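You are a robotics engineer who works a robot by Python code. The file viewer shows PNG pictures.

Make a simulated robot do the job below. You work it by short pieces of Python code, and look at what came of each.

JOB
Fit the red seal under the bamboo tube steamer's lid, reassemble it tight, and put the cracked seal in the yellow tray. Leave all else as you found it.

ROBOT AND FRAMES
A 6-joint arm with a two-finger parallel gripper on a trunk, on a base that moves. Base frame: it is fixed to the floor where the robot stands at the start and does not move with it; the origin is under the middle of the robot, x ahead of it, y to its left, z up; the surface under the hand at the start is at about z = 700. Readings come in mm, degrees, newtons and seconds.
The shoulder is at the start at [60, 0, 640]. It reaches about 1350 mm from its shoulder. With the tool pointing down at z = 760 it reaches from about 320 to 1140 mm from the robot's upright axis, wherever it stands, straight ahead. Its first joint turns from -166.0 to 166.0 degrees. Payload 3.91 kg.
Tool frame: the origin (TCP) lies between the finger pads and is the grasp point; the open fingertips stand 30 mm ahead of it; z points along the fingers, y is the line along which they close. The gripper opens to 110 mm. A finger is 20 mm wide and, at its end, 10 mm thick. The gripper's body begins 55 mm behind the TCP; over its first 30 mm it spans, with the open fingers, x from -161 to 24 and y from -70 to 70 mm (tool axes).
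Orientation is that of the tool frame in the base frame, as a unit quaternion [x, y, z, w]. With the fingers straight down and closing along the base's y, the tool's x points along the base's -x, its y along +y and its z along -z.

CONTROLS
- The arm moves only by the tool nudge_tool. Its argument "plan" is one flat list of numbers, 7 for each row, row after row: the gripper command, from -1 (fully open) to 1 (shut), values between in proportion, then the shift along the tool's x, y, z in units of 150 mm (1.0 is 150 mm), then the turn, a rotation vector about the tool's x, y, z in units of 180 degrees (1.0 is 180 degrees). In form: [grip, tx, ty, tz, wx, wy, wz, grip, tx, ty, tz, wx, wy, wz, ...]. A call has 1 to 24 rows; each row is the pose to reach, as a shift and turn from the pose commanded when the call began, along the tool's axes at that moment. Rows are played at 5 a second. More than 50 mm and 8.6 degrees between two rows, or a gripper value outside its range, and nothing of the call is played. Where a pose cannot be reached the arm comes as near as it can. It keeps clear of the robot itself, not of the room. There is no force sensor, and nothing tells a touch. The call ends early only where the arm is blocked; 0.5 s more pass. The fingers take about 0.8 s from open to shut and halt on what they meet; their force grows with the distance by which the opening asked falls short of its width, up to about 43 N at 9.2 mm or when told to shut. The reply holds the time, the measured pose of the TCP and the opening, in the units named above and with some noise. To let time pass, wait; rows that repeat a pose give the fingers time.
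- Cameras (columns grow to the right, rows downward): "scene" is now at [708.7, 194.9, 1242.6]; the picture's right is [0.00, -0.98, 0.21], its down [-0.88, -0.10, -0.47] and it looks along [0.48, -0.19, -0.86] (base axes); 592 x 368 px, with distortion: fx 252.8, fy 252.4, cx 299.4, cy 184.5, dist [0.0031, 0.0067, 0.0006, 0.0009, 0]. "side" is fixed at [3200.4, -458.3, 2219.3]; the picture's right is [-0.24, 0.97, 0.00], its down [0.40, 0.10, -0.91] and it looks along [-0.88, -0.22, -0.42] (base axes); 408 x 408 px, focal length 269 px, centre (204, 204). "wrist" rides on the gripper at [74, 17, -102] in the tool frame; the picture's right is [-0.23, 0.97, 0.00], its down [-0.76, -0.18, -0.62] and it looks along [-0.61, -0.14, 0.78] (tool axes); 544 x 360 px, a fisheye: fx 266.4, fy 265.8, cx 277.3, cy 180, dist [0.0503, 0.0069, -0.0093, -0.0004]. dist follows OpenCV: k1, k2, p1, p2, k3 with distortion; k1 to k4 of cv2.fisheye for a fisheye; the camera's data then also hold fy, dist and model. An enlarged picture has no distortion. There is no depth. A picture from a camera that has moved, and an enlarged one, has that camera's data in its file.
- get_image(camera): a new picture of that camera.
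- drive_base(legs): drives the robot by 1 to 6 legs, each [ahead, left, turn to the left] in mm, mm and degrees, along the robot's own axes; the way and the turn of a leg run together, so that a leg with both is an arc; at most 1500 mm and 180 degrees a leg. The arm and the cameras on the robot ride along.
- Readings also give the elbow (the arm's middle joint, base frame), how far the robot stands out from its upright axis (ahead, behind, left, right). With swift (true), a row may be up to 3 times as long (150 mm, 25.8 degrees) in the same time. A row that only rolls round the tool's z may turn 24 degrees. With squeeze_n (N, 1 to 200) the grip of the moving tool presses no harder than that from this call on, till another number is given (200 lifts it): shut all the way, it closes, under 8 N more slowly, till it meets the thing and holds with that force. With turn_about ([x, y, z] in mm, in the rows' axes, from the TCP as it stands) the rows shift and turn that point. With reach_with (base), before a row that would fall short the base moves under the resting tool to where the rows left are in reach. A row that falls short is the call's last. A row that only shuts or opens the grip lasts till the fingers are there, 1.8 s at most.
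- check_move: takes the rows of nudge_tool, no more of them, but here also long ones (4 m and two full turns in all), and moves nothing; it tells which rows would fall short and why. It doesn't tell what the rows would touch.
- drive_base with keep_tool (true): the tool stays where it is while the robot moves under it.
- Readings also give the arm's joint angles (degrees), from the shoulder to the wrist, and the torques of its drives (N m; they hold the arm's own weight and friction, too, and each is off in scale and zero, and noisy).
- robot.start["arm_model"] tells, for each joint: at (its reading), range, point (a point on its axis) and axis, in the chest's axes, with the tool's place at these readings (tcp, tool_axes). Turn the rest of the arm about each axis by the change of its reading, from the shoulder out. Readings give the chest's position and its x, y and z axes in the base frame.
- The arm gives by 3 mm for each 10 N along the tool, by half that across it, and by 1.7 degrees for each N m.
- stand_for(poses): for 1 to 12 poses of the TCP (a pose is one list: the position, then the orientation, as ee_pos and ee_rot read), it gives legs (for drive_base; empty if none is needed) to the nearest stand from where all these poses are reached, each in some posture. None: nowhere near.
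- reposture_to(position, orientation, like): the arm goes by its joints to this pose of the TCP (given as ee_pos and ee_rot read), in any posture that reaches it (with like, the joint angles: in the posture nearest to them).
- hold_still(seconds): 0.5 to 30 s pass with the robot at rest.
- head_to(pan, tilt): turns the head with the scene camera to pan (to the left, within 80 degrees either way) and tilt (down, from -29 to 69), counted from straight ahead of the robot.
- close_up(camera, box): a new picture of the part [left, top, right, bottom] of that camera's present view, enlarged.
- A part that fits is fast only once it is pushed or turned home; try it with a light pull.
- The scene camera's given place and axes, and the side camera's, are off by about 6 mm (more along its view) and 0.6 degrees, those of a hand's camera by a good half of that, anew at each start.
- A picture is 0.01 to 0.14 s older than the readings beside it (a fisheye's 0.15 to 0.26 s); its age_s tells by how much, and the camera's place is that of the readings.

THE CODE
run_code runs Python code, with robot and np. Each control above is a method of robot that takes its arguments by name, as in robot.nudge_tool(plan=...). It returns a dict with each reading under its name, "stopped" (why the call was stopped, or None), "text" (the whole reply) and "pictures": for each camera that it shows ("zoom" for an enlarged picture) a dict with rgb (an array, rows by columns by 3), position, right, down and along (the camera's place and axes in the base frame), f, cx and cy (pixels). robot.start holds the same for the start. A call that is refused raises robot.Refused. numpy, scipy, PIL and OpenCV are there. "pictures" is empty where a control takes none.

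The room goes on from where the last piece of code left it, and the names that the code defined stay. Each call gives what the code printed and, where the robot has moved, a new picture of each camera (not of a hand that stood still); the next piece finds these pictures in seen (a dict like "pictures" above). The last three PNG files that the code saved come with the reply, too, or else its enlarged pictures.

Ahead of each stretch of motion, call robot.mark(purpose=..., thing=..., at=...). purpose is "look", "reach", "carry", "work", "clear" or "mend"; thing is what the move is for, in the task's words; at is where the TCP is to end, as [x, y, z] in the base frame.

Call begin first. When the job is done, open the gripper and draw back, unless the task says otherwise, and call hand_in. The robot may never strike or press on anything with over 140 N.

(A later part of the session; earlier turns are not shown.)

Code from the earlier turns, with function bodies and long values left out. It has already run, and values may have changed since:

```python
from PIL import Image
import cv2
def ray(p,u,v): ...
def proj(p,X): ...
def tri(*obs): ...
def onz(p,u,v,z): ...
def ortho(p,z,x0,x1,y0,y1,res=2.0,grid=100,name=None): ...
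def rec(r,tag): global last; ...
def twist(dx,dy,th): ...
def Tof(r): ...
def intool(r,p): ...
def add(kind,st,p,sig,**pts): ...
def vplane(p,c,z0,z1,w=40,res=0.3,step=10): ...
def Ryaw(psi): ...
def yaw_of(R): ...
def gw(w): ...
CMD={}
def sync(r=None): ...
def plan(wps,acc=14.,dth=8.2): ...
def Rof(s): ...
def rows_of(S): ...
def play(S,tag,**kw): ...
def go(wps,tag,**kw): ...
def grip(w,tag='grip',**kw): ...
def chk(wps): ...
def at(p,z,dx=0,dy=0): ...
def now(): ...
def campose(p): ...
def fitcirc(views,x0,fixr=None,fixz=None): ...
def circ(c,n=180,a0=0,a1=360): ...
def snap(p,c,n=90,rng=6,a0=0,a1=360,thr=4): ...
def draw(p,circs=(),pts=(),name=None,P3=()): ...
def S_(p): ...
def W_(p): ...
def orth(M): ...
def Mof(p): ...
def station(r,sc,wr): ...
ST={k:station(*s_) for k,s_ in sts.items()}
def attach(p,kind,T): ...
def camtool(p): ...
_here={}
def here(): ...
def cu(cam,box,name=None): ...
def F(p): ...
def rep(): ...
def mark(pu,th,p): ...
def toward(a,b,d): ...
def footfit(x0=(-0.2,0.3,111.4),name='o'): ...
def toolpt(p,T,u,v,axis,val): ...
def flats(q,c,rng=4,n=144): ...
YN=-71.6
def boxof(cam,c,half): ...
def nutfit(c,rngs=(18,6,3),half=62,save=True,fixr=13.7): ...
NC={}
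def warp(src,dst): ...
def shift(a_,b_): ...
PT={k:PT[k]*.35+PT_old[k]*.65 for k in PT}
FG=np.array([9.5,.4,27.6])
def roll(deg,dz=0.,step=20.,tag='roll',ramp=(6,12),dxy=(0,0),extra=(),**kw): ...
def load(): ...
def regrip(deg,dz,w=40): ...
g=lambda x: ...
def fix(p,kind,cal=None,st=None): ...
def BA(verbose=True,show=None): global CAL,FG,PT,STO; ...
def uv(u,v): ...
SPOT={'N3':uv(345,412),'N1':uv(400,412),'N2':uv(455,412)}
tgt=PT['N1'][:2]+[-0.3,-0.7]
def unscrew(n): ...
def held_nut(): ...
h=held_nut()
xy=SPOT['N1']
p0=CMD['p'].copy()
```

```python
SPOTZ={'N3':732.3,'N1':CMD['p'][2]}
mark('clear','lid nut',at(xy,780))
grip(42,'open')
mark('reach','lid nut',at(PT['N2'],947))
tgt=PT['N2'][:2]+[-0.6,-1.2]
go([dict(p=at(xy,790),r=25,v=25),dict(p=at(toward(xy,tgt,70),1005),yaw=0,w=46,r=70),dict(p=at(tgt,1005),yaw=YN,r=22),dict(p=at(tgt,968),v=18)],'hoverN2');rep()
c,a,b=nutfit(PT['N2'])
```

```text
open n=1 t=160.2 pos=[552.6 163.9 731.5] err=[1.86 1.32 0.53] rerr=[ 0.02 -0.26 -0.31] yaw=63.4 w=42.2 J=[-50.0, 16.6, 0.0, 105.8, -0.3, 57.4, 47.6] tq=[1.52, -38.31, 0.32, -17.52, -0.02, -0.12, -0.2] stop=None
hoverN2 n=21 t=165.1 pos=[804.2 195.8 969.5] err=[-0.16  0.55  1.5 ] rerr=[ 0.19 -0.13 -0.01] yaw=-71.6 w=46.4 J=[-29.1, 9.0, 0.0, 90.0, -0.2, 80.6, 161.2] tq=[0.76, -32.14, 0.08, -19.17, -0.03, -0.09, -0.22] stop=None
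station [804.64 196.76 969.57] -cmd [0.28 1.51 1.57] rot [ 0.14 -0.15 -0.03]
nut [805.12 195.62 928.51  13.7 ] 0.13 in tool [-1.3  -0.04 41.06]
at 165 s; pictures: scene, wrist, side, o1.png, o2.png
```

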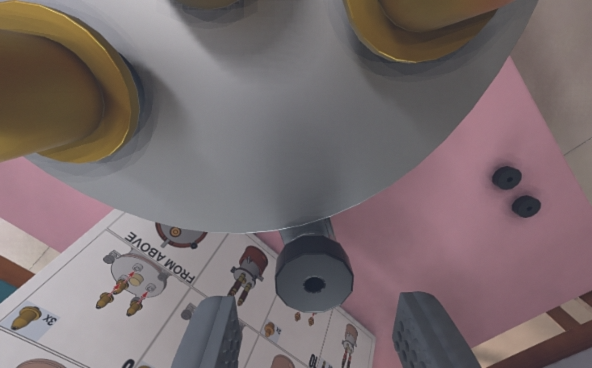

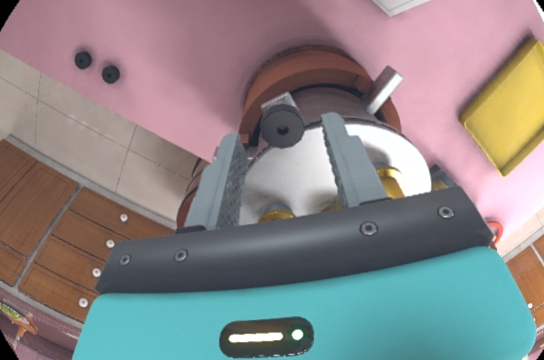

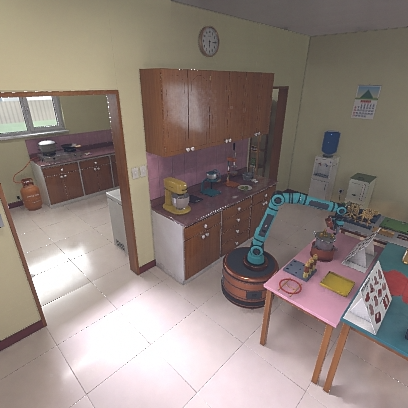

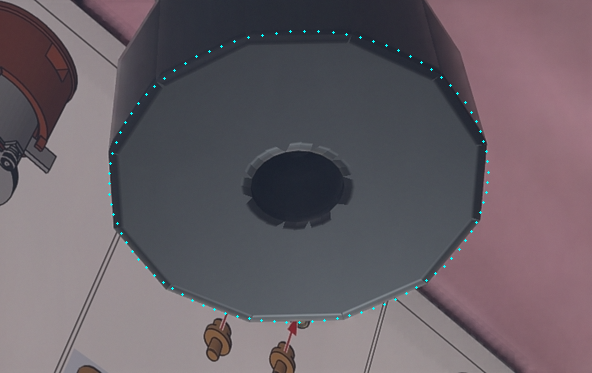

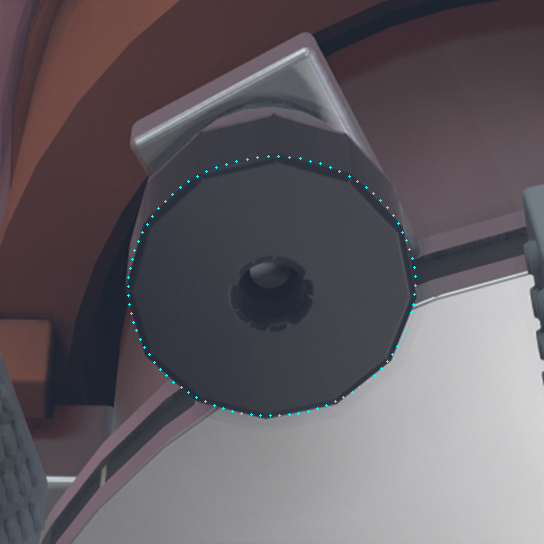

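```python
NC['N2']=at(CMD['p'][:2]+[0.3,-1.1],946.3)
go([dict(p=NC['N2'],v=12)],'atN2');rep()
unscrew('N2')
z1=cu('scene',[255,215,395,368],'z1.png')
h=held_nut()
```

```text
atN2 n=3 t=166.2 pos=[804.9 196.2 946.6] err=[0.24 2.05 0.3 ] rerr=[ 0.19 -0.13 -0.01] yaw=-71.6 w=46.4 J=[-29.0, 9.2, 0.0, 92.2, -0.2, 78.2, 161.2] tq=[1.16, -32.33, 0.38, -19.12, 0.05, -0.14, -0.19] stop=None
station [805.23 196.01 946.24] -cmd [ 0.57  1.86 -0.06] rot [ 0.13 -0.18 -0.02]
close n=1 t=167.0 pos=[804.5 196.3 946.2] err=[-0.16  2.15 -0.1 ] rerr=[ 0.21 -0.29 -0.01] yaw=-71.6 w=25.9 J=[-29.0, 9.2, 0.0, 92.3, -0.3, 78.2, 161.2] tq=[2.0, -34.17, 0.36, -19.33, -0.06, 0.63, -0.26] stop=None
station [804.49 196.07 945.77] -cmd [-0.17  1.92 -0.53] rot [ 0.12 -0.27 -0.01]
un0 n=15 t=170.7 pos=[804.2 196.3 946.5] err=[-0.46  2.15 -0.55] rerr=[ 0.15 -0.06 -0.24] yaw=228.4 w=25.9 J=[-29.1, 9.2, 0.0, 92.2, -0.2, 78.3, -138.5] tq=[-0.16, -35.06, 0.42, -21.53, 0.28, -0.02, -0.21] stop=None
regrip n=15 t=174.6 pos=[804.3 195.9 948.7] err=[-0.36  1.75  1.65] rerr=[ 0.21 -0.29 -0.17] yaw=-71.6 w=40.0 J=[-29.0, 9.2, 0.0, 92.1, -0.4, 78.3, 161.4] tq=[2.27, -32.3, 0.07, -19.58, 0.1, 0.1, -0.21] stop=None
close n=1 t=175.1 pos=[804.4 195.8 948.5] err=[-0.26  1.65  1.45] rerr=[ 0.21 -0.29 -0.17] yaw=-71.6 w=26.1 J=[-29.0, 9.2, 0.0, 92.1, -0.3, 78.3, 161.4] tq=[2.3, -32.6, 0.58, -18.24, -0.04, 0.38, -0.26] stop=None
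un1 n=14 t=178.6 pos=[804.4 195.8 949.4] err=[-0.26  1.65  1.6 ] rerr=[0.1  0.05 0.12] yaw=228.4 w=26.1 J=[-28.9, 9.1, 0.0, 92.1, 0.0, 78.4, -139.1] tq=[3.58, -33.92, 0.02, -20.06, -0.39, 0.39, -0.09] stop=None
regrip n=15 t=182.5 pos=[803.9 194.9 948.7] err=[-0.76  0.75  0.9 ] rerr=[ 0.28 -0.2  -0.17] yaw=-71.6 w=40.1 J=[-29.1, 9.1, 0.0, 92.1, -0.3, 78.3, 161.5] tq=[1.78, -32.01, 0.34, -19.57, 0.08, 0.05, -0.24] stop=None
close n=1 t=183.0 pos=[804.  195.1 948.5] err=[-0.66  0.95  0.7 ] rerr=[ 0.21 -0.29 -0.26] yaw=-71.6 w=26.1 J=[-29.1, 9.2, 0.0, 92.0, -0.3, 78.4, 161.5] tq=[1.26, -31.17, 0.19, -19.24, 0.22, -0.11, -0.28] stop=None
un2 n=14 t=186.5 pos=[804.  194.9 949.9] err=[-0.66  0.75  1.35] rerr=[0.21 0.09 0.27] yaw=228.4 w=26.1 J=[-28.9, 9.1, 0.0, 91.9, 0.1, 78.5, -139.2] tq=[3.3, -31.62, 0.47, -17.83, -0.35, 0.33, -0.15] stop=None
regrip n=15 t=190.5 pos=[804.1 194.7 950. ] err=[-0.56  0.55  1.45] rerr=[ 0.24 -0.45  0.15] yaw=-71.6 w=40.2 J=[-29.1, 9.1, 0.0, 92.0, -0.4, 78.4, 161.2] tq=[1.53, -32.95, 0.58, -19.37, 0.07, 0.02, -0.23] stop=None
close n=1 t=191.1 pos=[804.1 194.7 949.9] err=[-0.56  0.55  1.35] rerr=[ 0.14 -0.39  0.15] yaw=-71.6 w=26.1 J=[-29.1, 9.1, 0.0, 92.0, -0.4, 78.5, 161.1] tq=[1.66, -31.96, 0.33, -19.08, -0.03, -0.37, -0.22] stop=None
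un3 n=14 t=194.6 pos=[806.  194.7 949.9] err=[1.34 0.55 0.6 ] rerr=[ 0.05 -0.1  -0.35] yaw=228.4 w=26.1 J=[-29.0, 9.2, 0.0, 91.8, -0.1, 78.7, -138.6] tq=[1.76, -30.99, -0.23, -19.37, -0.25, -0.36, -0.2] stop=None
regrip n=15 t=198.5 pos=[804.8 196.  950.2] err=[0.14 1.85 0.9 ] rerr=[ 0.3  -0.36 -0.01] yaw=-71.6 w=40.2 J=[-29.1, 9.1, 0.0, 91.9, -0.4, 78.5, 161.3] tq=[1.7, -32.86, 0.36, -19.25, 0.06, 0.03, -0.19] stop=None
close n=1 t=199.0 pos=[804.8 196.2 950.5] err=[0.14 2.05 1.2 ] rerr=[ 0.21 -0.29 -0.01] yaw=-71.6 w=25.8 J=[-29.1, 9.2, 0.0, 91.8, -0.4, 78.6, 161.3] tq=[1.42, -32.96, 0.76, -19.84, 0.05, -0.39, -0.2] stop=None
un4 n=13 t=202.3 pos=[806.1 195.6 953.2] err=[1.44 1.45 0.3 ] rerr=[ 0.26 -0.19 -0.21] yaw=198.4 w=25.8 J=[-29.0, 9.0, 0.0, 91.7, -0.2, 78.8, -108.7] tq=[1.33, -32.84, 0.33, -18.93, 0.11, -0.14, -0.19] stop=None
station [806.19 195.38 953.01] -cmd [1.53 1.23 0.11] rot [ 0.28 -0.16 -0.19]
load 51.77
nut [805.92 195.46 934.37  13.7 ] 0.1 in tool [-0.31 -0.09 18.64]
at 202 s; pictures: scene, wrist, side, z1.png
```

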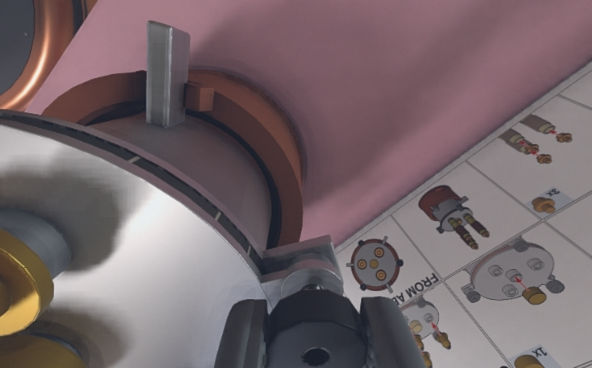

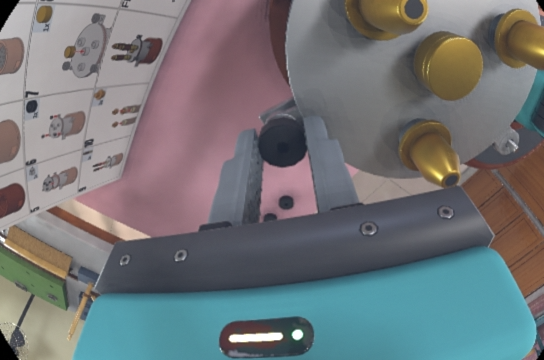

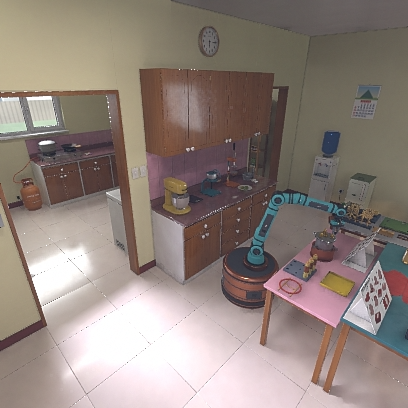

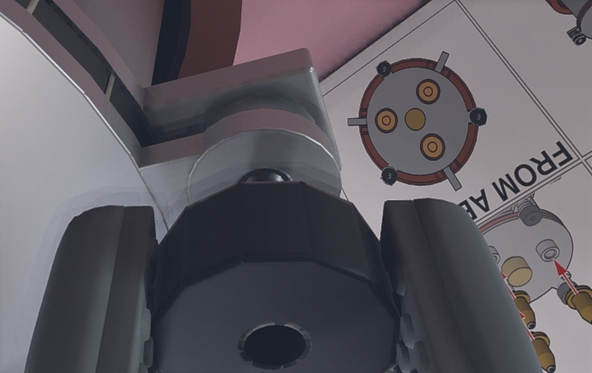

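```python
xy=SPOT['N2'];p0=CMD['p'].copy()
mark('carry','lid nut',at(xy,733))
go([dict(p=at(p0,968),v=8),dict(p=at(p0,1000),r=22,v=25),dict(p=at(xy,1000),yaw=130,r=90),dict(p=at(xy,775),yaw=63.4,v=40),dict(p=at(xy,748),v=22),dict(p=at(xy,732.3+h[2]-19),v=8)],'setN2');rep()
SPOTZ['N2']=CMD['p'][2]
```

```text
setN2 n=24 t=207.5 pos=[599.3 138.1 734.9] err=[0.65 2.52 2.96] rerr=[ 0.4  -0.43  0.2 ] yaw=63.4 w=25.8 J=[-47.1, 13.0, 0.0, 110.7, -0.7, 55.8, 44.4] tq=[1.29, -32.29, 0.25, -16.22, -0.02, -0.33, -0.17] stop=None
station [599.28 137.93 734.06] -cmd [0.62 2.35 2.11] rot [ 0.43 -0.44  0.13]
at 208 s; pictures: scene, wrist, side
```

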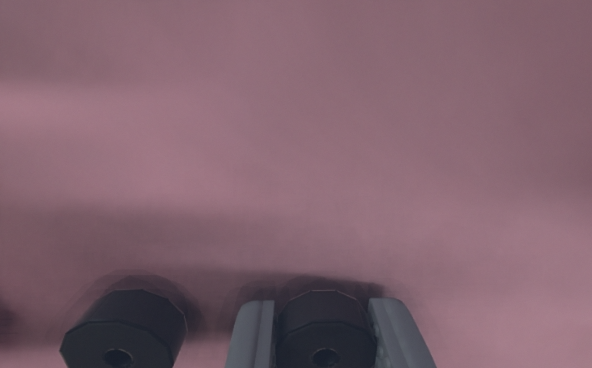

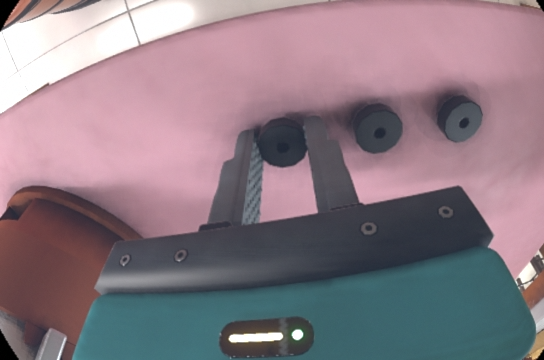

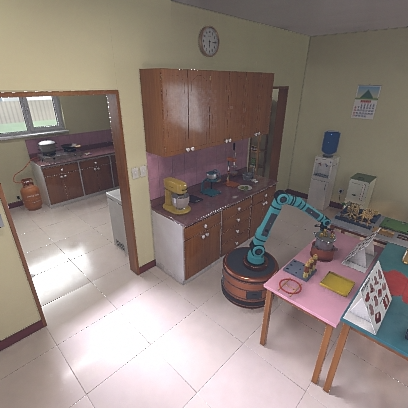

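```python
mark('clear','lid nut',at(xy,780))
grip(42,'open')
tgt=PT['cap'][:2]+[-0.6,-1.4]
mark('reach','lid',at(tgt,951))
go([dict(p=at(xy,800),r=25,v=25),dict(p=at(toward(xy,tgt,45),1020),w=47,r=80),dict(p=at(tgt,1020),r=22),dict(p=at(tgt,985),v=16)],'hoverCap');rep()
def capfit(c,rngs=(14,5,3),half=70):
    c=np.array([*c[:3],17.9]);a=cu('scene',boxof('scene',c,half));b=cu('wrist',boxof('wrist',c,half));T=here();y=CMD['yaw']
    for rng in rngs:
        vs=[(F(a),snap(F(a),c,40,rng,y+110,y+250)),(F(b),snap(F(b),c,40,rng,y-80,y+80)+snap(F(b),c,20,min(rng,4),y+120,y+240))]
        c,e=fitcirc(vs,c,fixr=17.9)
    with np.printoptions(precision=2): print('cap',c,round(e,2),'in tool',T[1].T@(c[:3]-T[0]))
    draw(F(a),[c],name='o1.png');draw(F(b),[c],name='o2.png')
    return c,a,b
c,a,b=capfit(PT['cap'])
```

```text
open n=1 t=208.1 pos=[598.8 137.1 731.2] err=[ 0.15  1.52 -0.74] rerr=[ 0.4  -0.43  0.2 ] yaw=63.4 w=42.2 J=[-47.1, 13.1, 0.0, 110.8, -0.6, 55.7, 44.4] tq=[1.24, -34.35, 0.48, -16.81, -0.07, -0.08, -0.18] stop=None
hoverCap n=16 t=211.9 pos=[862.9 109.1 985.2] err=[0.73 0.85 0.2 ] rerr=[ 0.47 -0.11  0.2 ] yaw=63.4 w=47.1 J=[-23.4, 0.9, 0.0, 98.0, -0.2, 80.6, 20.4] tq=[1.24, -24.65, 0.71, -19.49, -0.08, -0.31, -0.19] stop=None
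station [863.21 108.87 984.77] -cmd [ 1.04  0.62 -0.23] rot [ 0.37 -0.18  0.1 ]
cap [861.95 108.17 933.15  17.88] 0.17 in tool [ 1.57  0.81 51.61]
at 212 s; pictures: scene, wrist, side, o1.png, o2.png
```

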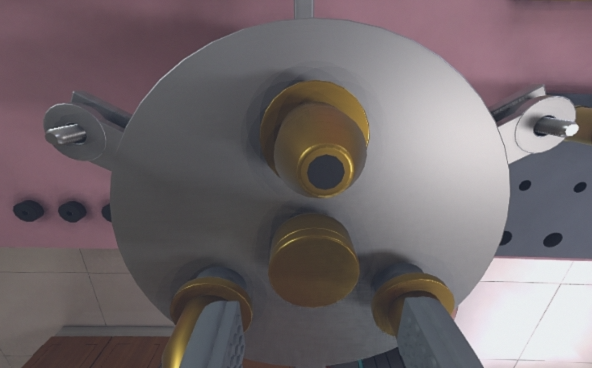

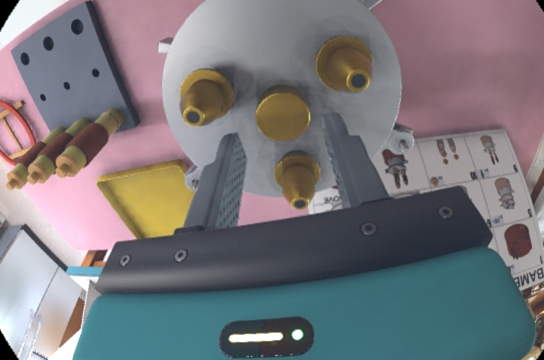

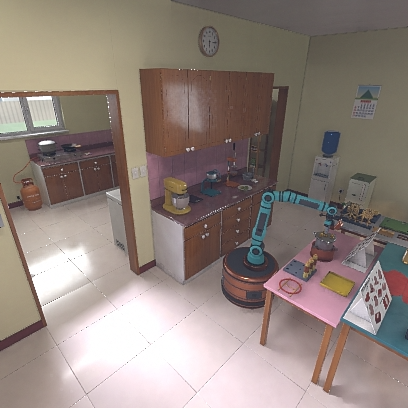

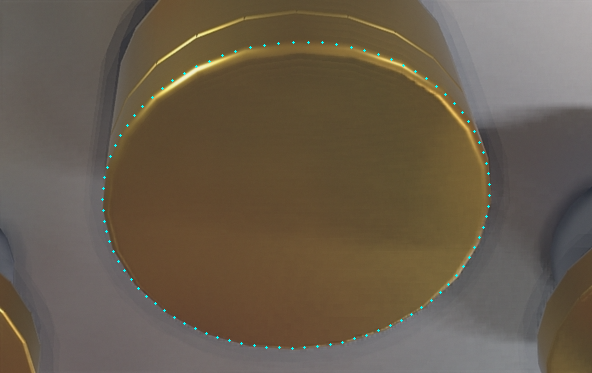

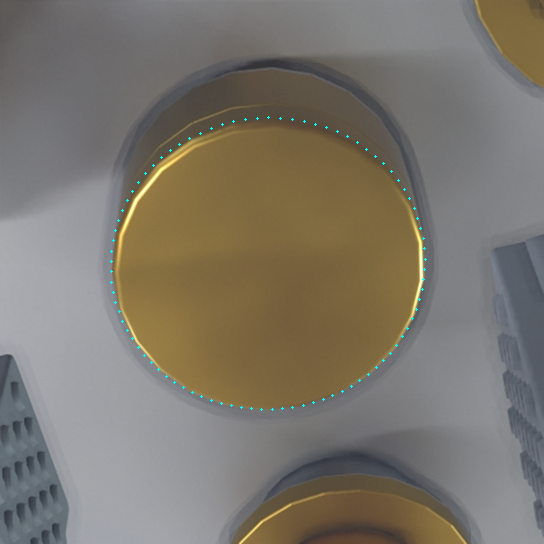

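```python
ST[10]=here();H10=dict(_here)
sc_10l=cu('scene',[35,85,135,175]);sc_10r=cu('scene',[487,80,587,170]);wr_10r=cu('wrist',[375,110,435,170]);wr_10l=cu('wrist',[165,150,225,210])
Image.fromarray(np.hstack([sc_10l['rgb'],sc_10r['rgb']])).save('o1.png');Image.fromarray(np.hstack([wr_10l['rgb'],wr_10r['rgb']])).save('o2.png')
sd_10=cu('side',[308,222,348,252],'o3.png')
```

```text
at 212 s; pictures: o1.png, o2.png, o3.png
```

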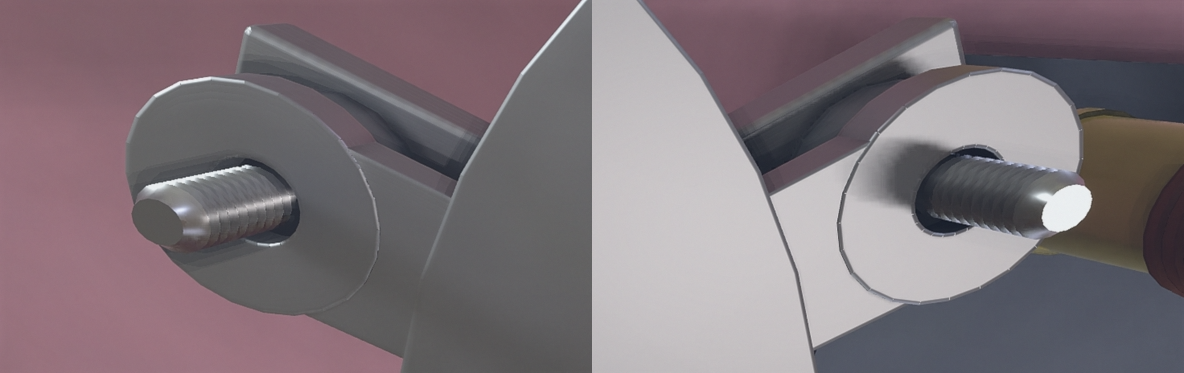

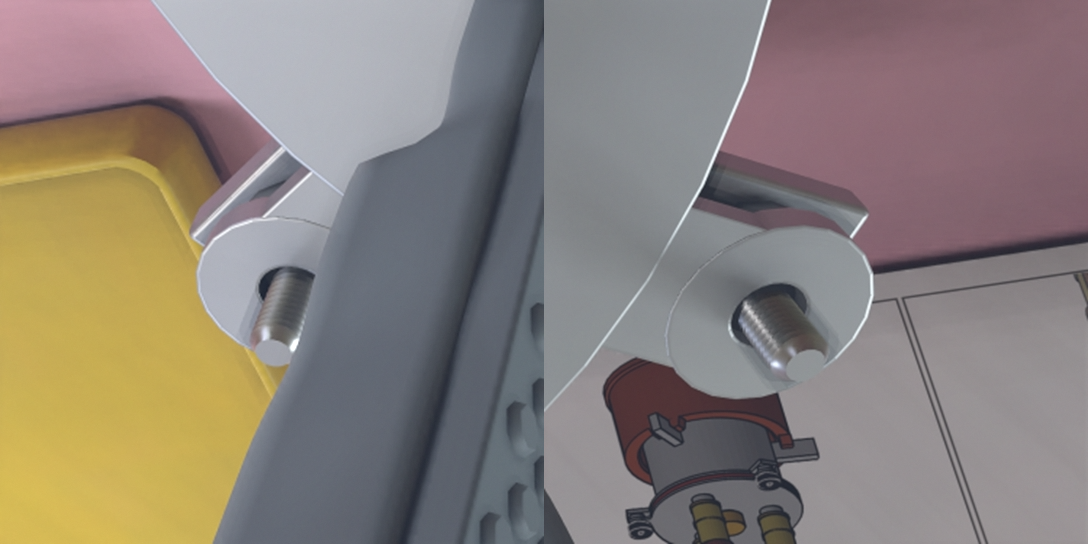

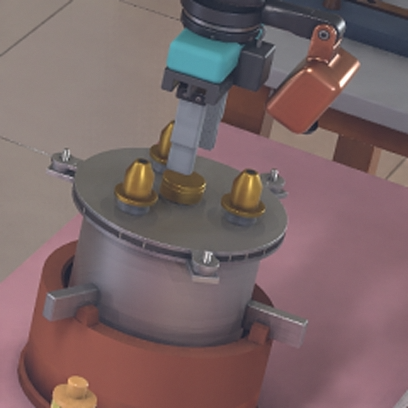

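```python
with np.printoptions(precision=2):
    STUD={}
    STUD['N2'],e=tri((F(sc_10l),158,222),(F(wr_10r),805-544,365));print('stud2',STUD['N2'],e)
    STUD['N3'],e=tri((F(sc_10r),1067-592,208),(F(wr_10l),273,353));print('stud3',STUD['N3'],e)
    for n,a_,b_ in (('N2',sc_10l,wr_10r),('N3',sc_10r,wr_10l)):
        c2=np.array([*STUD[n][:2],913.,11.])
        for rng in (25,8,3):
            vs=[(F(p),snap(F(p),c2,60,rng)) for p in (a_,b_)];c2,e=fitcirc(vs,c2)
        print(n,'ear',c2,e)
    print('hole',[np.linalg.norm(onz(F(sc_10r),u-592,v,c2[2])[:2]-c2[:2]) for u,v in ((913,208),(935,236),(985,144))],'stud r',[np.linalg.norm(np.cross(ray(F(sc_10r),u-592,v)[1],[0,0,1])@(STUD['N3']-F(sc_10r)['position']))/np.linalg.norm(np.cross(ray(F(sc_10r),u-592,v)[1],[0,0,1])) for u,v in ((1010,162),(990,232))])
    c3=np.array([862.,108.5,913,89.])
    for rng in (6,3):
        vs=[(F(H10[k]),snap(F(H10[k]),c3,120,rng)) for k in ('scene','wrist')];c3,e=fitcirc(vs,c3)
    print('lid',c3,e)
LIDC=at(CMD['p'][:2]+[-1.1,-0.6],950.5)
go([dict(p=LIDC,v=11)],'atCap');rep();
```

```text
stud2 [804.9  195.19 922.58] [0.3 0.3]
stud3 [965.74 114.88 922.75] [0.33 0.33]
N2 ear [804.69 194.98 912.61  10.97] 0.13016984625780378
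N3 ear [965.74 114.52 912.6   10.65] 0.1579329898672617
hole [np.float64(3.7446702858738226), np.float64(4.155292800688419), np.float64(4.561467767269616)] stud r [np.float64(3.030710249269054), np.float64(3.0051111811734934)]
lid [862.01 108.51 912.78  88.67] 0.7225878221309736
atCap n=4 t=213.2 pos=[861.7 107.2 950.8] err=[ 0.63 -0.45  0.3 ] rerr=[ 0.44 -0.27  0.2 ] yaw=63.4 w=47.1 J=[-23.6, 1.1, 0.0, 101.4, -0.2, 76.9, 20.6] tq=[1.18, -25.41, 0.55, -19.2, 0.05, -0.29, -0.18] stop=None
station [861.38 107.94 949.7 ] -cmd [ 0.3   0.29 -0.8 ] rot [ 0.36 -0.22  0.16]
at 213 s; pictures: scene, wrist, side
```

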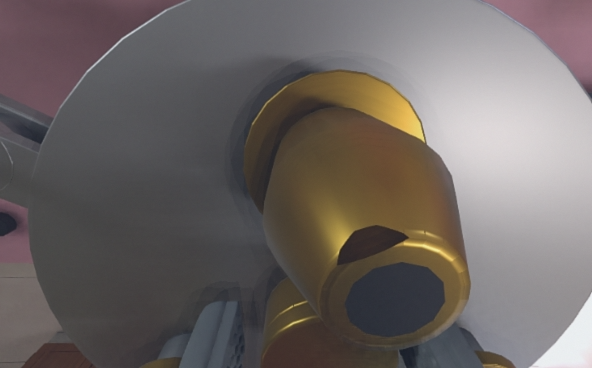

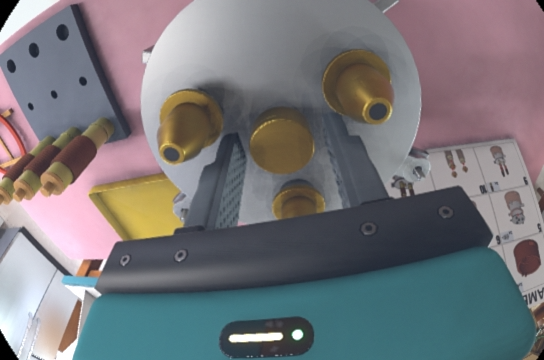

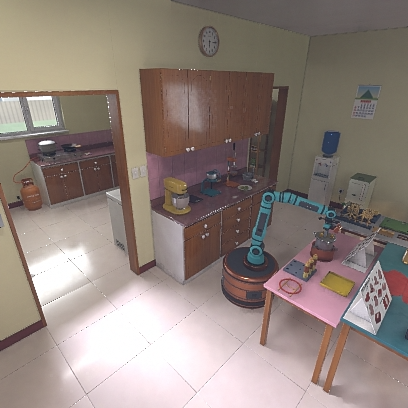

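```python
mark('work','lid',LIDC+[0,0,30])
grip(0,'closeCap');ST[11]=rep();H11=dict(_here)
wr_11r=cu('wrist',[390,135,450,195]);wr_11l=cu('wrist',[155,175,215,235])
go([dict(p=LIDC+[0,0,30],v=6)],'liftLid');ST[12]=rep();H12=dict(_here);print(load())
wr_12r=cu('wrist',[390,120,450,180]);wr_12l=cu('wrist',[155,160,215,220])
Image.fromarray(np.vstack([np.hstack([wr_11l['rgb'],wr_11r['rgb']]),np.hstack([wr_12l['rgb'],wr_12r['rgb']])])).save('o2.png')
sd_12=cu('side',[308,218,348,252],'o3.png')
```

```text
closeCap n=1 t=213.7 pos=[861.8 107.  950.8] err=[ 0.73 -0.65  0.3 ] rerr=[ 0.18 -0.29  0.04] yaw=63.4 w=34.8 J=[-23.6, 1.1, 0.0, 101.4, -0.2, 77.0, 20.6] tq=[1.79, -26.09, 0.58, -20.33, 0.02, -0.27, -0.22] stop=None
station [861.48 107.68 949.74] -cmd [ 0.41  0.03 -0.76] rot [ 0.25 -0.23  0.11]
liftLid n=6 t=215.4 pos=[861.1 109.5 980.8] err=[0.03 1.85 0.3 ] rerr=[ 0.22 -0.13  0.2 ] yaw=63.4 w=34.8 J=[-23.6, 0.9, 0.0, 98.5, -0.2, 80.2, 20.6] tq=[1.61, -27.87, 0.36, -22.35, 0.06, -0.17, -0.23] stop=None
station [861.2  108.68 980.67] -cmd [0.13 1.03 0.17] rot [ 0.2  -0.21  0.15]
50.22
at 215 s; pictures: scene, wrist, side, o2.png, o3.png
```

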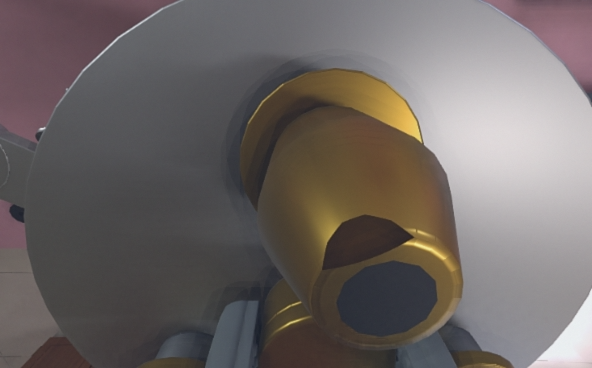

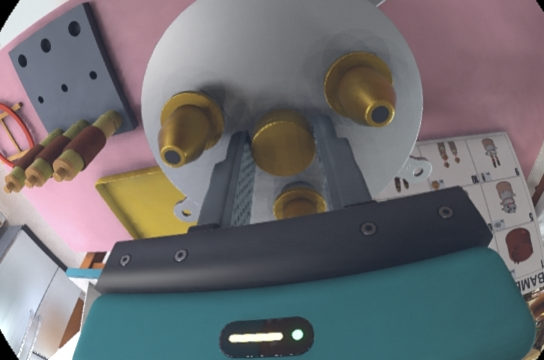

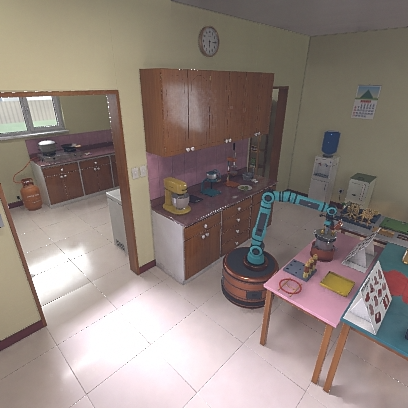

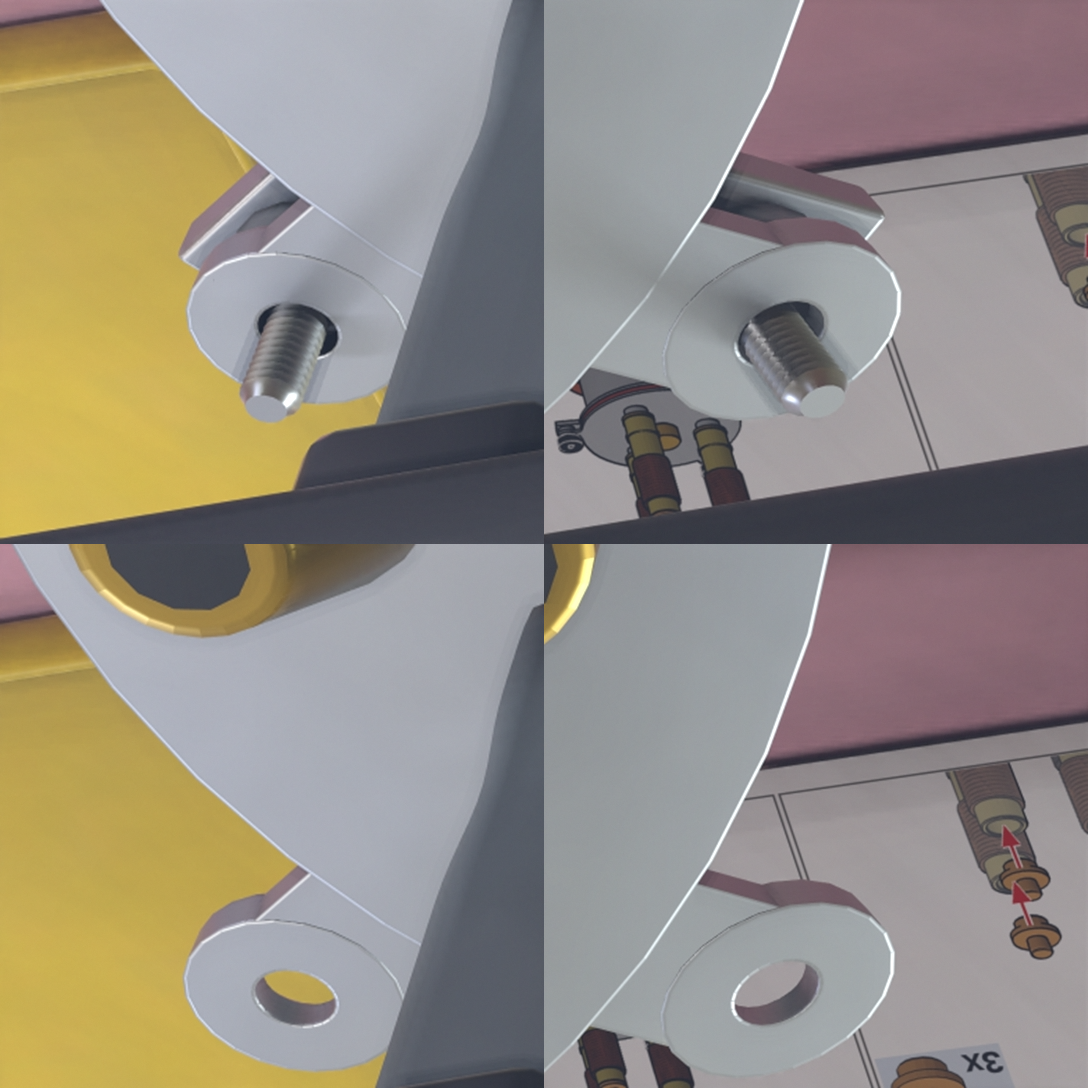

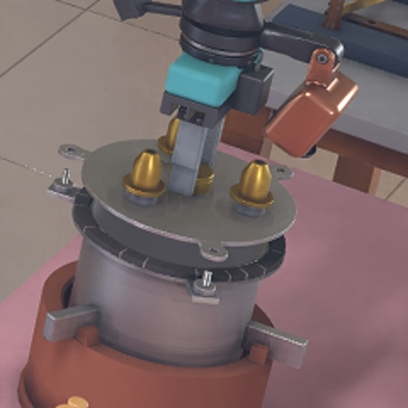

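```python
LS=uv(400,568)
mark('carry','lid',at(LS,740))
go([dict(p=LIDC+[0,0,48],r=15,v=16),dict(p=at(LS,998),r=60,v=38),dict(p=at(LS,775),v=36),dict(p=at(LS,749),v=12)],'lowLid');rep();print(load())
sd_13=cu('side',[312,205,372,265],'o3.png')
```

```text
lowLid n=18 t=219.5 pos=[627.1 300.8 751.6] err=[-0.22  2.31  2.6 ] rerr=[ 0.22 -0.13  0.2 ] yaw=63.4 w=34.8 J=[-41.7, 25.4, 0.0, 90.3, -0.4, 63.9, 38.8] tq=[1.63, -50.61, 0.12, -20.85, 0.03, -0.3, -0.23] stop=None
station [627.28 300.68 750.77] -cmd [-0.04  2.19  1.77] rot [ 0.24 -0.22  0.15]
71.46000000000001
at 220 s; pictures: scene, wrist, side, o3.png
```

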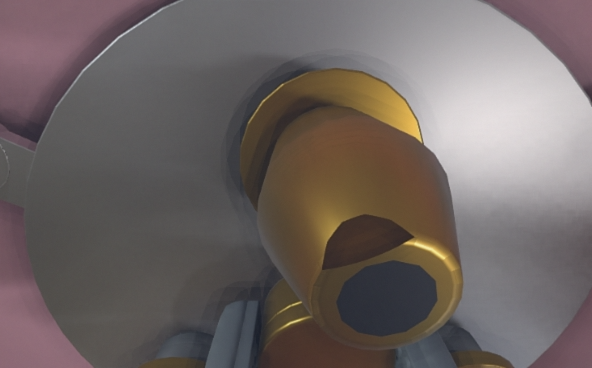

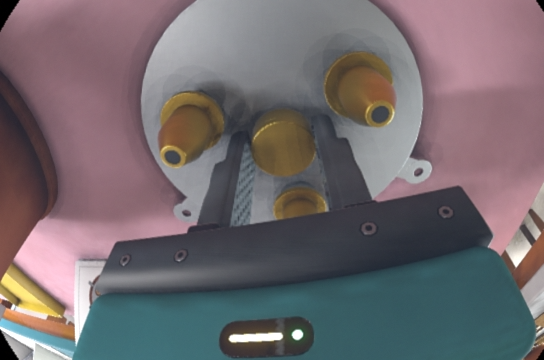

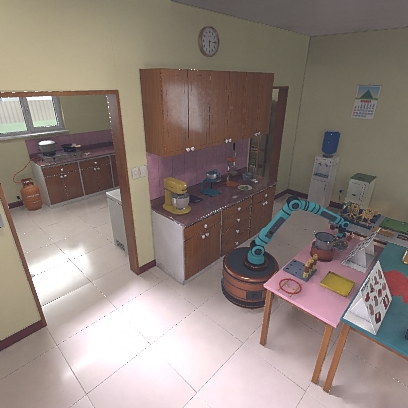

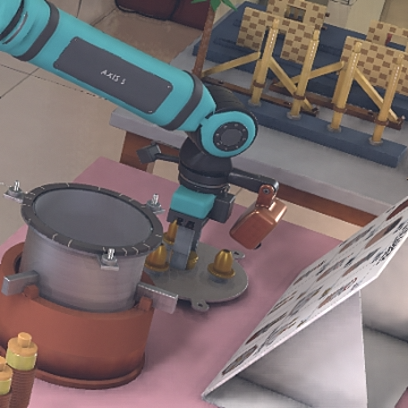

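```python
go([dict(p=at(LS,738.5),v=4)],'setLid');rep();print(load())
```

```text
setLid n=3 t=220.6 pos=[627.  300.6 741.5] err=[-0.32  2.11  3.  ] rerr=[ 0.18 -0.29  0.1 ] yaw=63.4 w=34.8 J=[-41.7, 25.6, 0.0, 91.0, -0.3, 62.9, 38.8] tq=[1.56, -47.7, 0.34, -19.69, -0.02, -0.17, -0.18] stop=None
station [627.48 300.24 740.51] -cmd [0.16 1.76 2.01] rot [ 0.24 -0.27  0.1 ]
67.39
at 221 s; pictures: scene, wrist, side
```

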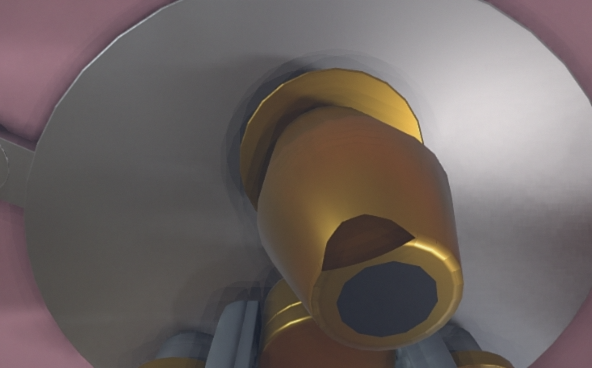

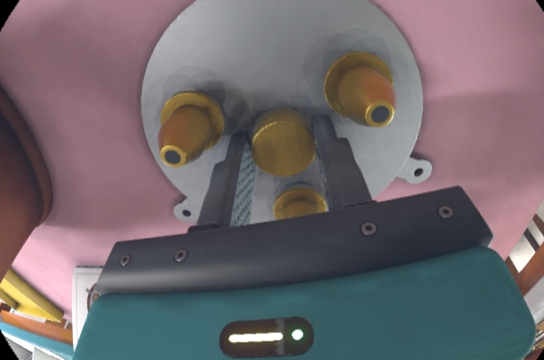

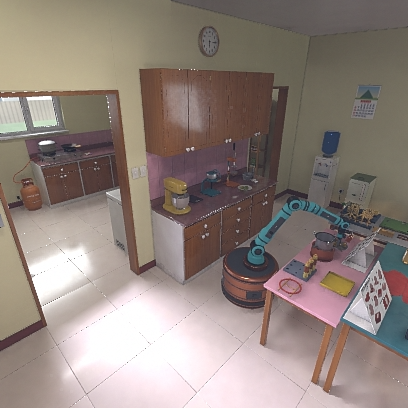

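```python
LIDP=CMD['p'].copy();ST[13]=here()
mark('clear','lid',at(LS,800))
grip(47,'open')
POT=np.array([862.4,109.2])
def dirv(a): return np.array([np.cos(np.radians(a)),np.sin(np.radians(a))])
tgt=POT+82*dirv(195.6)
mark('reach','cracked seal',at(tgt,934))
go([dict(p=at(LS,790),v=14),dict(p=at(LS,985),yaw=80,r=70),dict(p=at(tgt,985),yaw=105.6,w=34)],'hoverSeal');rep();
```

```text
open n=1 t=221.1 pos=[628.2 300.3 738.8] err=[0.88 1.81 0.3 ] rerr=[ 0.18 -0.29  0.1 ] yaw=63.4 w=47.2 J=[-41.6, 25.8, 0.0, 90.9, -0.3, 62.9, 38.7] tq=[1.63, -45.88, 0.26, -17.93, -0.05, -0.27, -0.22] stop=None
hoverSeal n=17 t=225.2 pos=[783.3  86.6 985.5] err=[-0.12 -0.55  0.5 ] rerr=[ 0.25 -0.05 -0.07] yaw=105.6 w=34.9 J=[-31.0, -1.5, 0.0, 100.6, -0.1, 80.4, -14.0] tq=[1.13, -22.99, 0.42, -19.37, -0.02, -0.15, -0.17] stop=None
station [783.3   87.17 984.95] -cmd [-0.12  0.02 -0.05] rot [ 0.35 -0.04 -0.08]
at 225 s; pictures: scene, wrist, side
```

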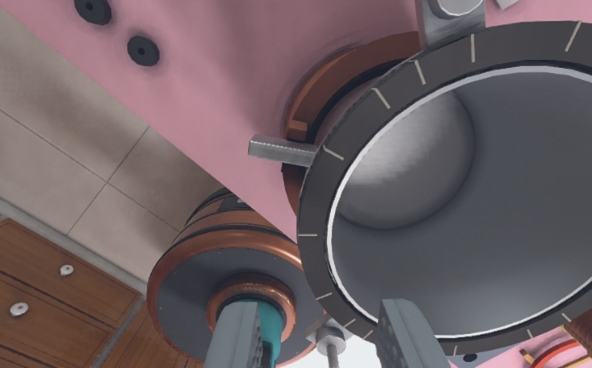

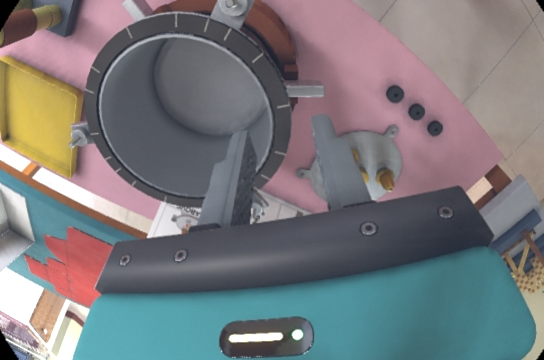

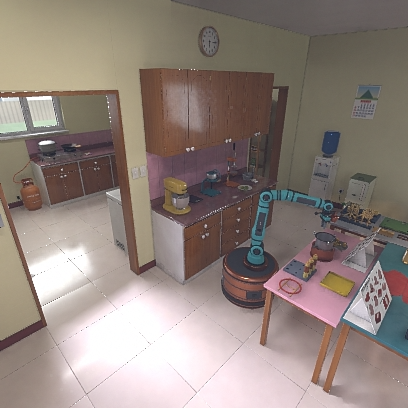

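```python
ST[14]=here();H14=dict(_here)
sc_14=cu('scene',[270,0,592,368]);wr_14=cu('wrist',[65,0,300,215]);
sc_14a=cu('scene',[285,130,385,330]);sc_14b=cu('scene',[400,0,592,110]);wr_14a=cu('wrist',[235,30,305,130]);wr_14b=cu('wrist',[65,90,145,190])
Image.fromarray(g(np.vstack([sc_14['rgb'],sc_14a['rgb'],sc_14b['rgb']]))).save('o1.png');Image.fromarray(g(np.hstack([wr_14a['rgb'],wr_14b['rgb']]))).save('o2.png');Image.fromarray(g(wr_14['rgb'])).save('o3.png')
```

```text
at 225 s; pictures: o1.png, o2.png, o3.png
```

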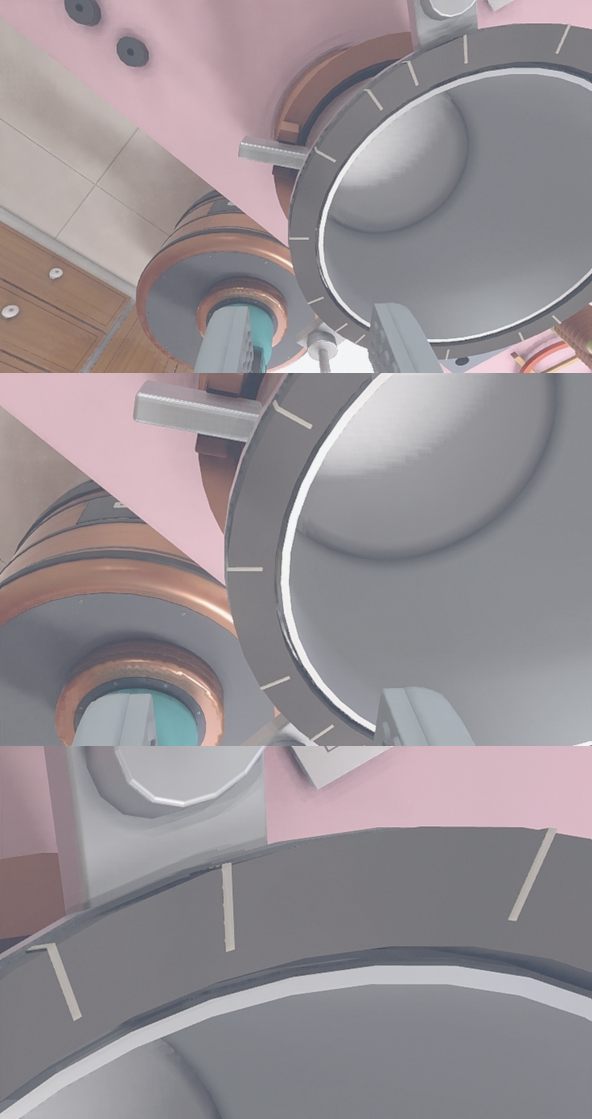

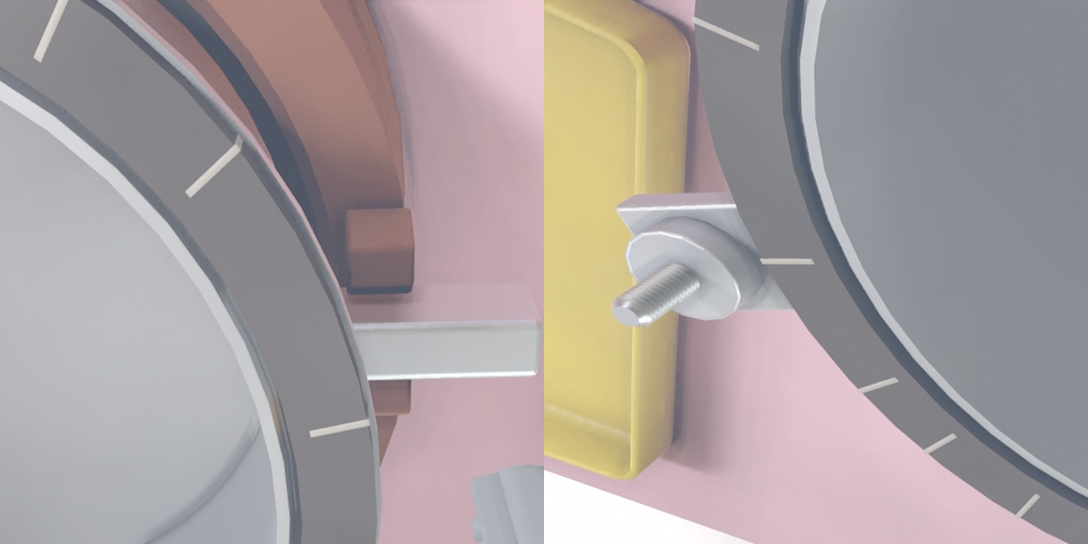

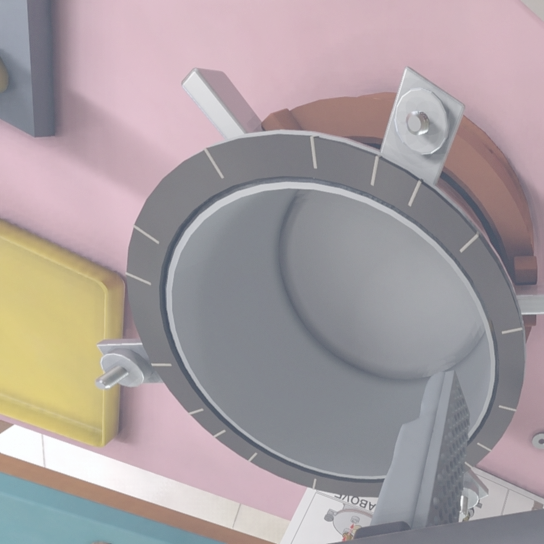

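```python
def pol(X): return (round(float(np.hypot(*(X[:2]-POT))),1),round(float(np.degrees(np.arctan2(X[1]-POT[1],X[0]-POT[0]))%360),1),round(float(X[2]),1))
sp=[(sc_14a,311,53),(sc_14a,262,196),(sc_14a,289,305),(sc_14a,333,353),(sc_14b,78,273),(sc_14b,231,204),(sc_14b,513,174)]
wp=[(wr_14a,310,433),(wr_14a,188,194),(wr_14a,38,59),(wr_14,500,406),(wr_14,477,441),(wr_14,315,479),(wr_14,256,453)]
print([pol(onz(F(p),u,v,909)) for p,u,v in sp]);print([pol(onz(F(p),u,v,909)) for p,u,v in wp])
with np.printoptions(precision=2):
  for a_ in sp:
    for b_ in wp:
        if np.linalg.norm(onz(F(a_[0]),*a_[1:],909)-onz(F(b_[0]),*b_[1:],909))<6: X,e=tri((F(a_[0]),*a_[1:]),(F(b_[0]),*b_[1:]));print(pol(X),e)
  lip_in=[(F(sc_14b),[(63,370),(160,300),(262,258),(375,238),(445,238),(530,250),(588,268)]),(F(sc_14a),[(372,18),(330,72),(300,140),(290,200),(294,258),(318,305),(370,350)]),
          (F(wr_14a),[(3,108),(75,155),(150,225),(205,300),(245,370),(268,440),(278,520)]),(F(wr_14b),[(822-544,5),(815-544,80),(822-544,165),(852-544,250),(905-544,335),(975-544,410),(1060-544,475)])]
  print('lip inner',fitcirc(lip_in,[862,109,906,73]))
  seal_in=[(F(sc_14b),[(3,318),(130,245),(265,213),(380,200),(480,203),(585,218)]),(F(wr_14b),[(790-544,10),(783-544,85),(792-544,175),(822-544,265),(880-544,355),(955-544,428),(1040-544,485)]),(F(wr_14a),[(3,68),(75,115),(150,185),(215,265),(262,350),(290,430),(300,510)])]
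  print('seal inner',fitcirc(seal_in,[862,109,909,77]))
  for nm,c0 in (('lip in',[862.4,109,905,73]),('seal out',[862.4,109,909,89])):
    c2=np.array(c0,float)
    for rng in (4,2):
        vs=[(F(p),snap(F(p),c2,150,rng)) for p in (sc_14,wr_14)];c2,e=fitcirc(vs,c2)
    print(nm,c2,e)
  print('stud1',tri((F(wr_14),415,124),(F(sc_14a),338,373+40)) if 0 else onz(F(wr_14),415,124,922.7),'stud3',onz(F(wr_14b),626-544,316,922.7))
```

```text
[(78.3, 166.1, 909.0), (78.8, 195.1, 909.0), (79.5, 222.9, 909.0), (79.8, 240.4, 909.0), (77.8, 135.6, 909.0), (77.8, 122.2, 909.0), (77.9, 98.2, 909.0)]
[(78.6, 195.0, 909.0), (79.2, 222.7, 909.0), (79.5, 240.3, 909.0), (78.7, 166.2, 909.0), (77.0, 147.3, 909.0), (78.8, 68.2, 909.0), (79.1, 43.7, 909.0)]
(78.5, 166.1, 909.1) [0.21 0.21]
(78.7, 195.1, 909.1) [0.07 0.07]
(79.3, 222.7, 909.3) [0.07 0.07]
(79.6, 240.2, 909.3) [0. 0.]
lip inner (array([862.63, 108.21, 908.5 ,  71.76]), 0.6625111502866079)
seal inner (array([863.  , 108.63, 909.4 ,  76.29]), 1.0611561637806333)
lip in [862.3  108.77 906.8   73.21] 0.3205614890046785
seal out [862.71 108.53 908.31  88.7 ] 0.3856980273209244
stud1 [816.48  15.44 922.7 ] stud3 [967.24 114.9  922.7 ]
at 225 s; pictures: none, as the robot has not moved
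```

```python
def unwrap(p,cen,z,a0,a1,r0=66,r1=94,res=0.08,na=500):
    A,Rr=np.meshgrid(np.radians(np.linspace(a0,a1,na)),np.arange(r1,r0,-res))
    P=np.stack([cen[0]+Rr*np.cos(A),cen[1]+Rr*np.sin(A),np.full(A.shape,z)],-1).reshape(-1,3)
    uv_=proj(p,P).astype(np.float32)
    im=g(cv2.remap(p['rgb'],uv_[:,0].reshape(A.shape),uv_[:,1].reshape(A.shape),cv2.INTER_CUBIC))
    for r in range(int(np.ceil(r0)),int(r1)+1,2):
        y=int((r1-r)/res);cv2.line(im,(0,y),(8,y),(255,255,0),1);cv2.putText(im,str(r),(10,y+4),0,.35,(255,255,0),1)
        for x in range(60,na,40): cv2.circle(im,(x,y),1,(255,255,0),-1)
    am=(a0+a1)/2;X=np.array([*(cen+75*dirv(am)),z]);d=X-p['position']
    cv2.putText(im,'a %d..%d slope %.2f'%(a0,a1,(d[:2]@dirv(am))/-d[2]),(40,14),0,.45,(0,255,255),1)
    return im
cen=np.array([862.6,108.6])
def zoomat(cam,X,half=30):
    return cu(cam,boxof(cam,X,half*(1.6 if cam=='scene' else 1.55)))
ims=[]
for cam,a_ in (('scene',195),('wrist',195),('scene',95),('wrist',275),('scene',310),('wrist',20)):
    p=zoomat(cam,np.array([*(cen+80*dirv(a_)),909]));ims.append(unwrap(F(p),cen,909.2,a_-14,a_+14,na=380))
Image.fromarray(np.vstack([np.hstack(ims[:3]),np.hstack(ims[3:])])).save('o1.png')
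```

```text
at 225 s; pictures: o1.png
```

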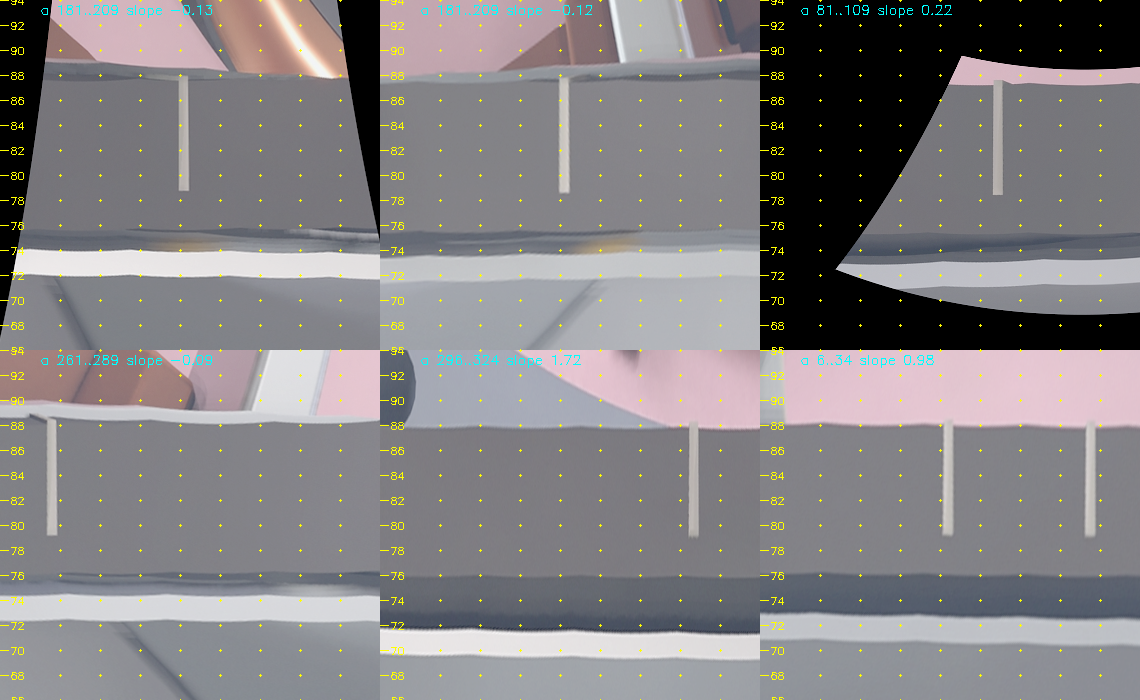

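```python
T=here();want=cen+81.8*dirv(195.6)
xy=CMD['p'][:2]+want-T[0][:2]
go([dict(p=at(xy,942),w=15.5,v=14)],'overSeal');T=rep()
def sealview(name='o1.png'):
    T=here();a=cu('scene',[270,250,380,330]);b=cu('wrist',[245,90,320,165]);w=last['width']
    tips=[T[0]+T[1]@np.array([sx*FG[0],sy*(w/2+FG[1]),FG[2]]) for sx in(-1,1) for sy in(-1,1)]
    A_=g(draw(F(a),P3=tips));B_=g(draw(F(b),P3=tips))
    Image.fromarray(np.hstack([np.vstack([A_,np.zeros((544-A_.shape[0],592,3),np.uint8)]),B_])).save(name)
    return a,b
a,b=sealview()
ims=[unwrap(F(p),T[0][:2]-81.8*dirv(195.6),909.2,195.6-14,195.6+14,na=380) for p in (a,b)];Image.fromarray(np.hstack(ims)).save('o2.png')
```

```text
overSeal n=4 t=226.5 pos=[783.7  87.4 942.4] err=[-0.23  0.82  0.4 ] rerr=[ 0.09 -0.07  0.09] yaw=105.6 w=15.6 J=[-31.0, -0.9, 0.0, 104.5, -0.1, 76.2, -14.1] tq=[1.72, -23.61, 0.39, -19.24, 0.12, -0.29, -0.21] stop=None
station [783.86  87.48 942.21] -cmd [-0.08  0.9   0.21] rot [ 0.14 -0.08 -0.05]
at 227 s; pictures: scene, wrist, side, o1.png, o2.png
```

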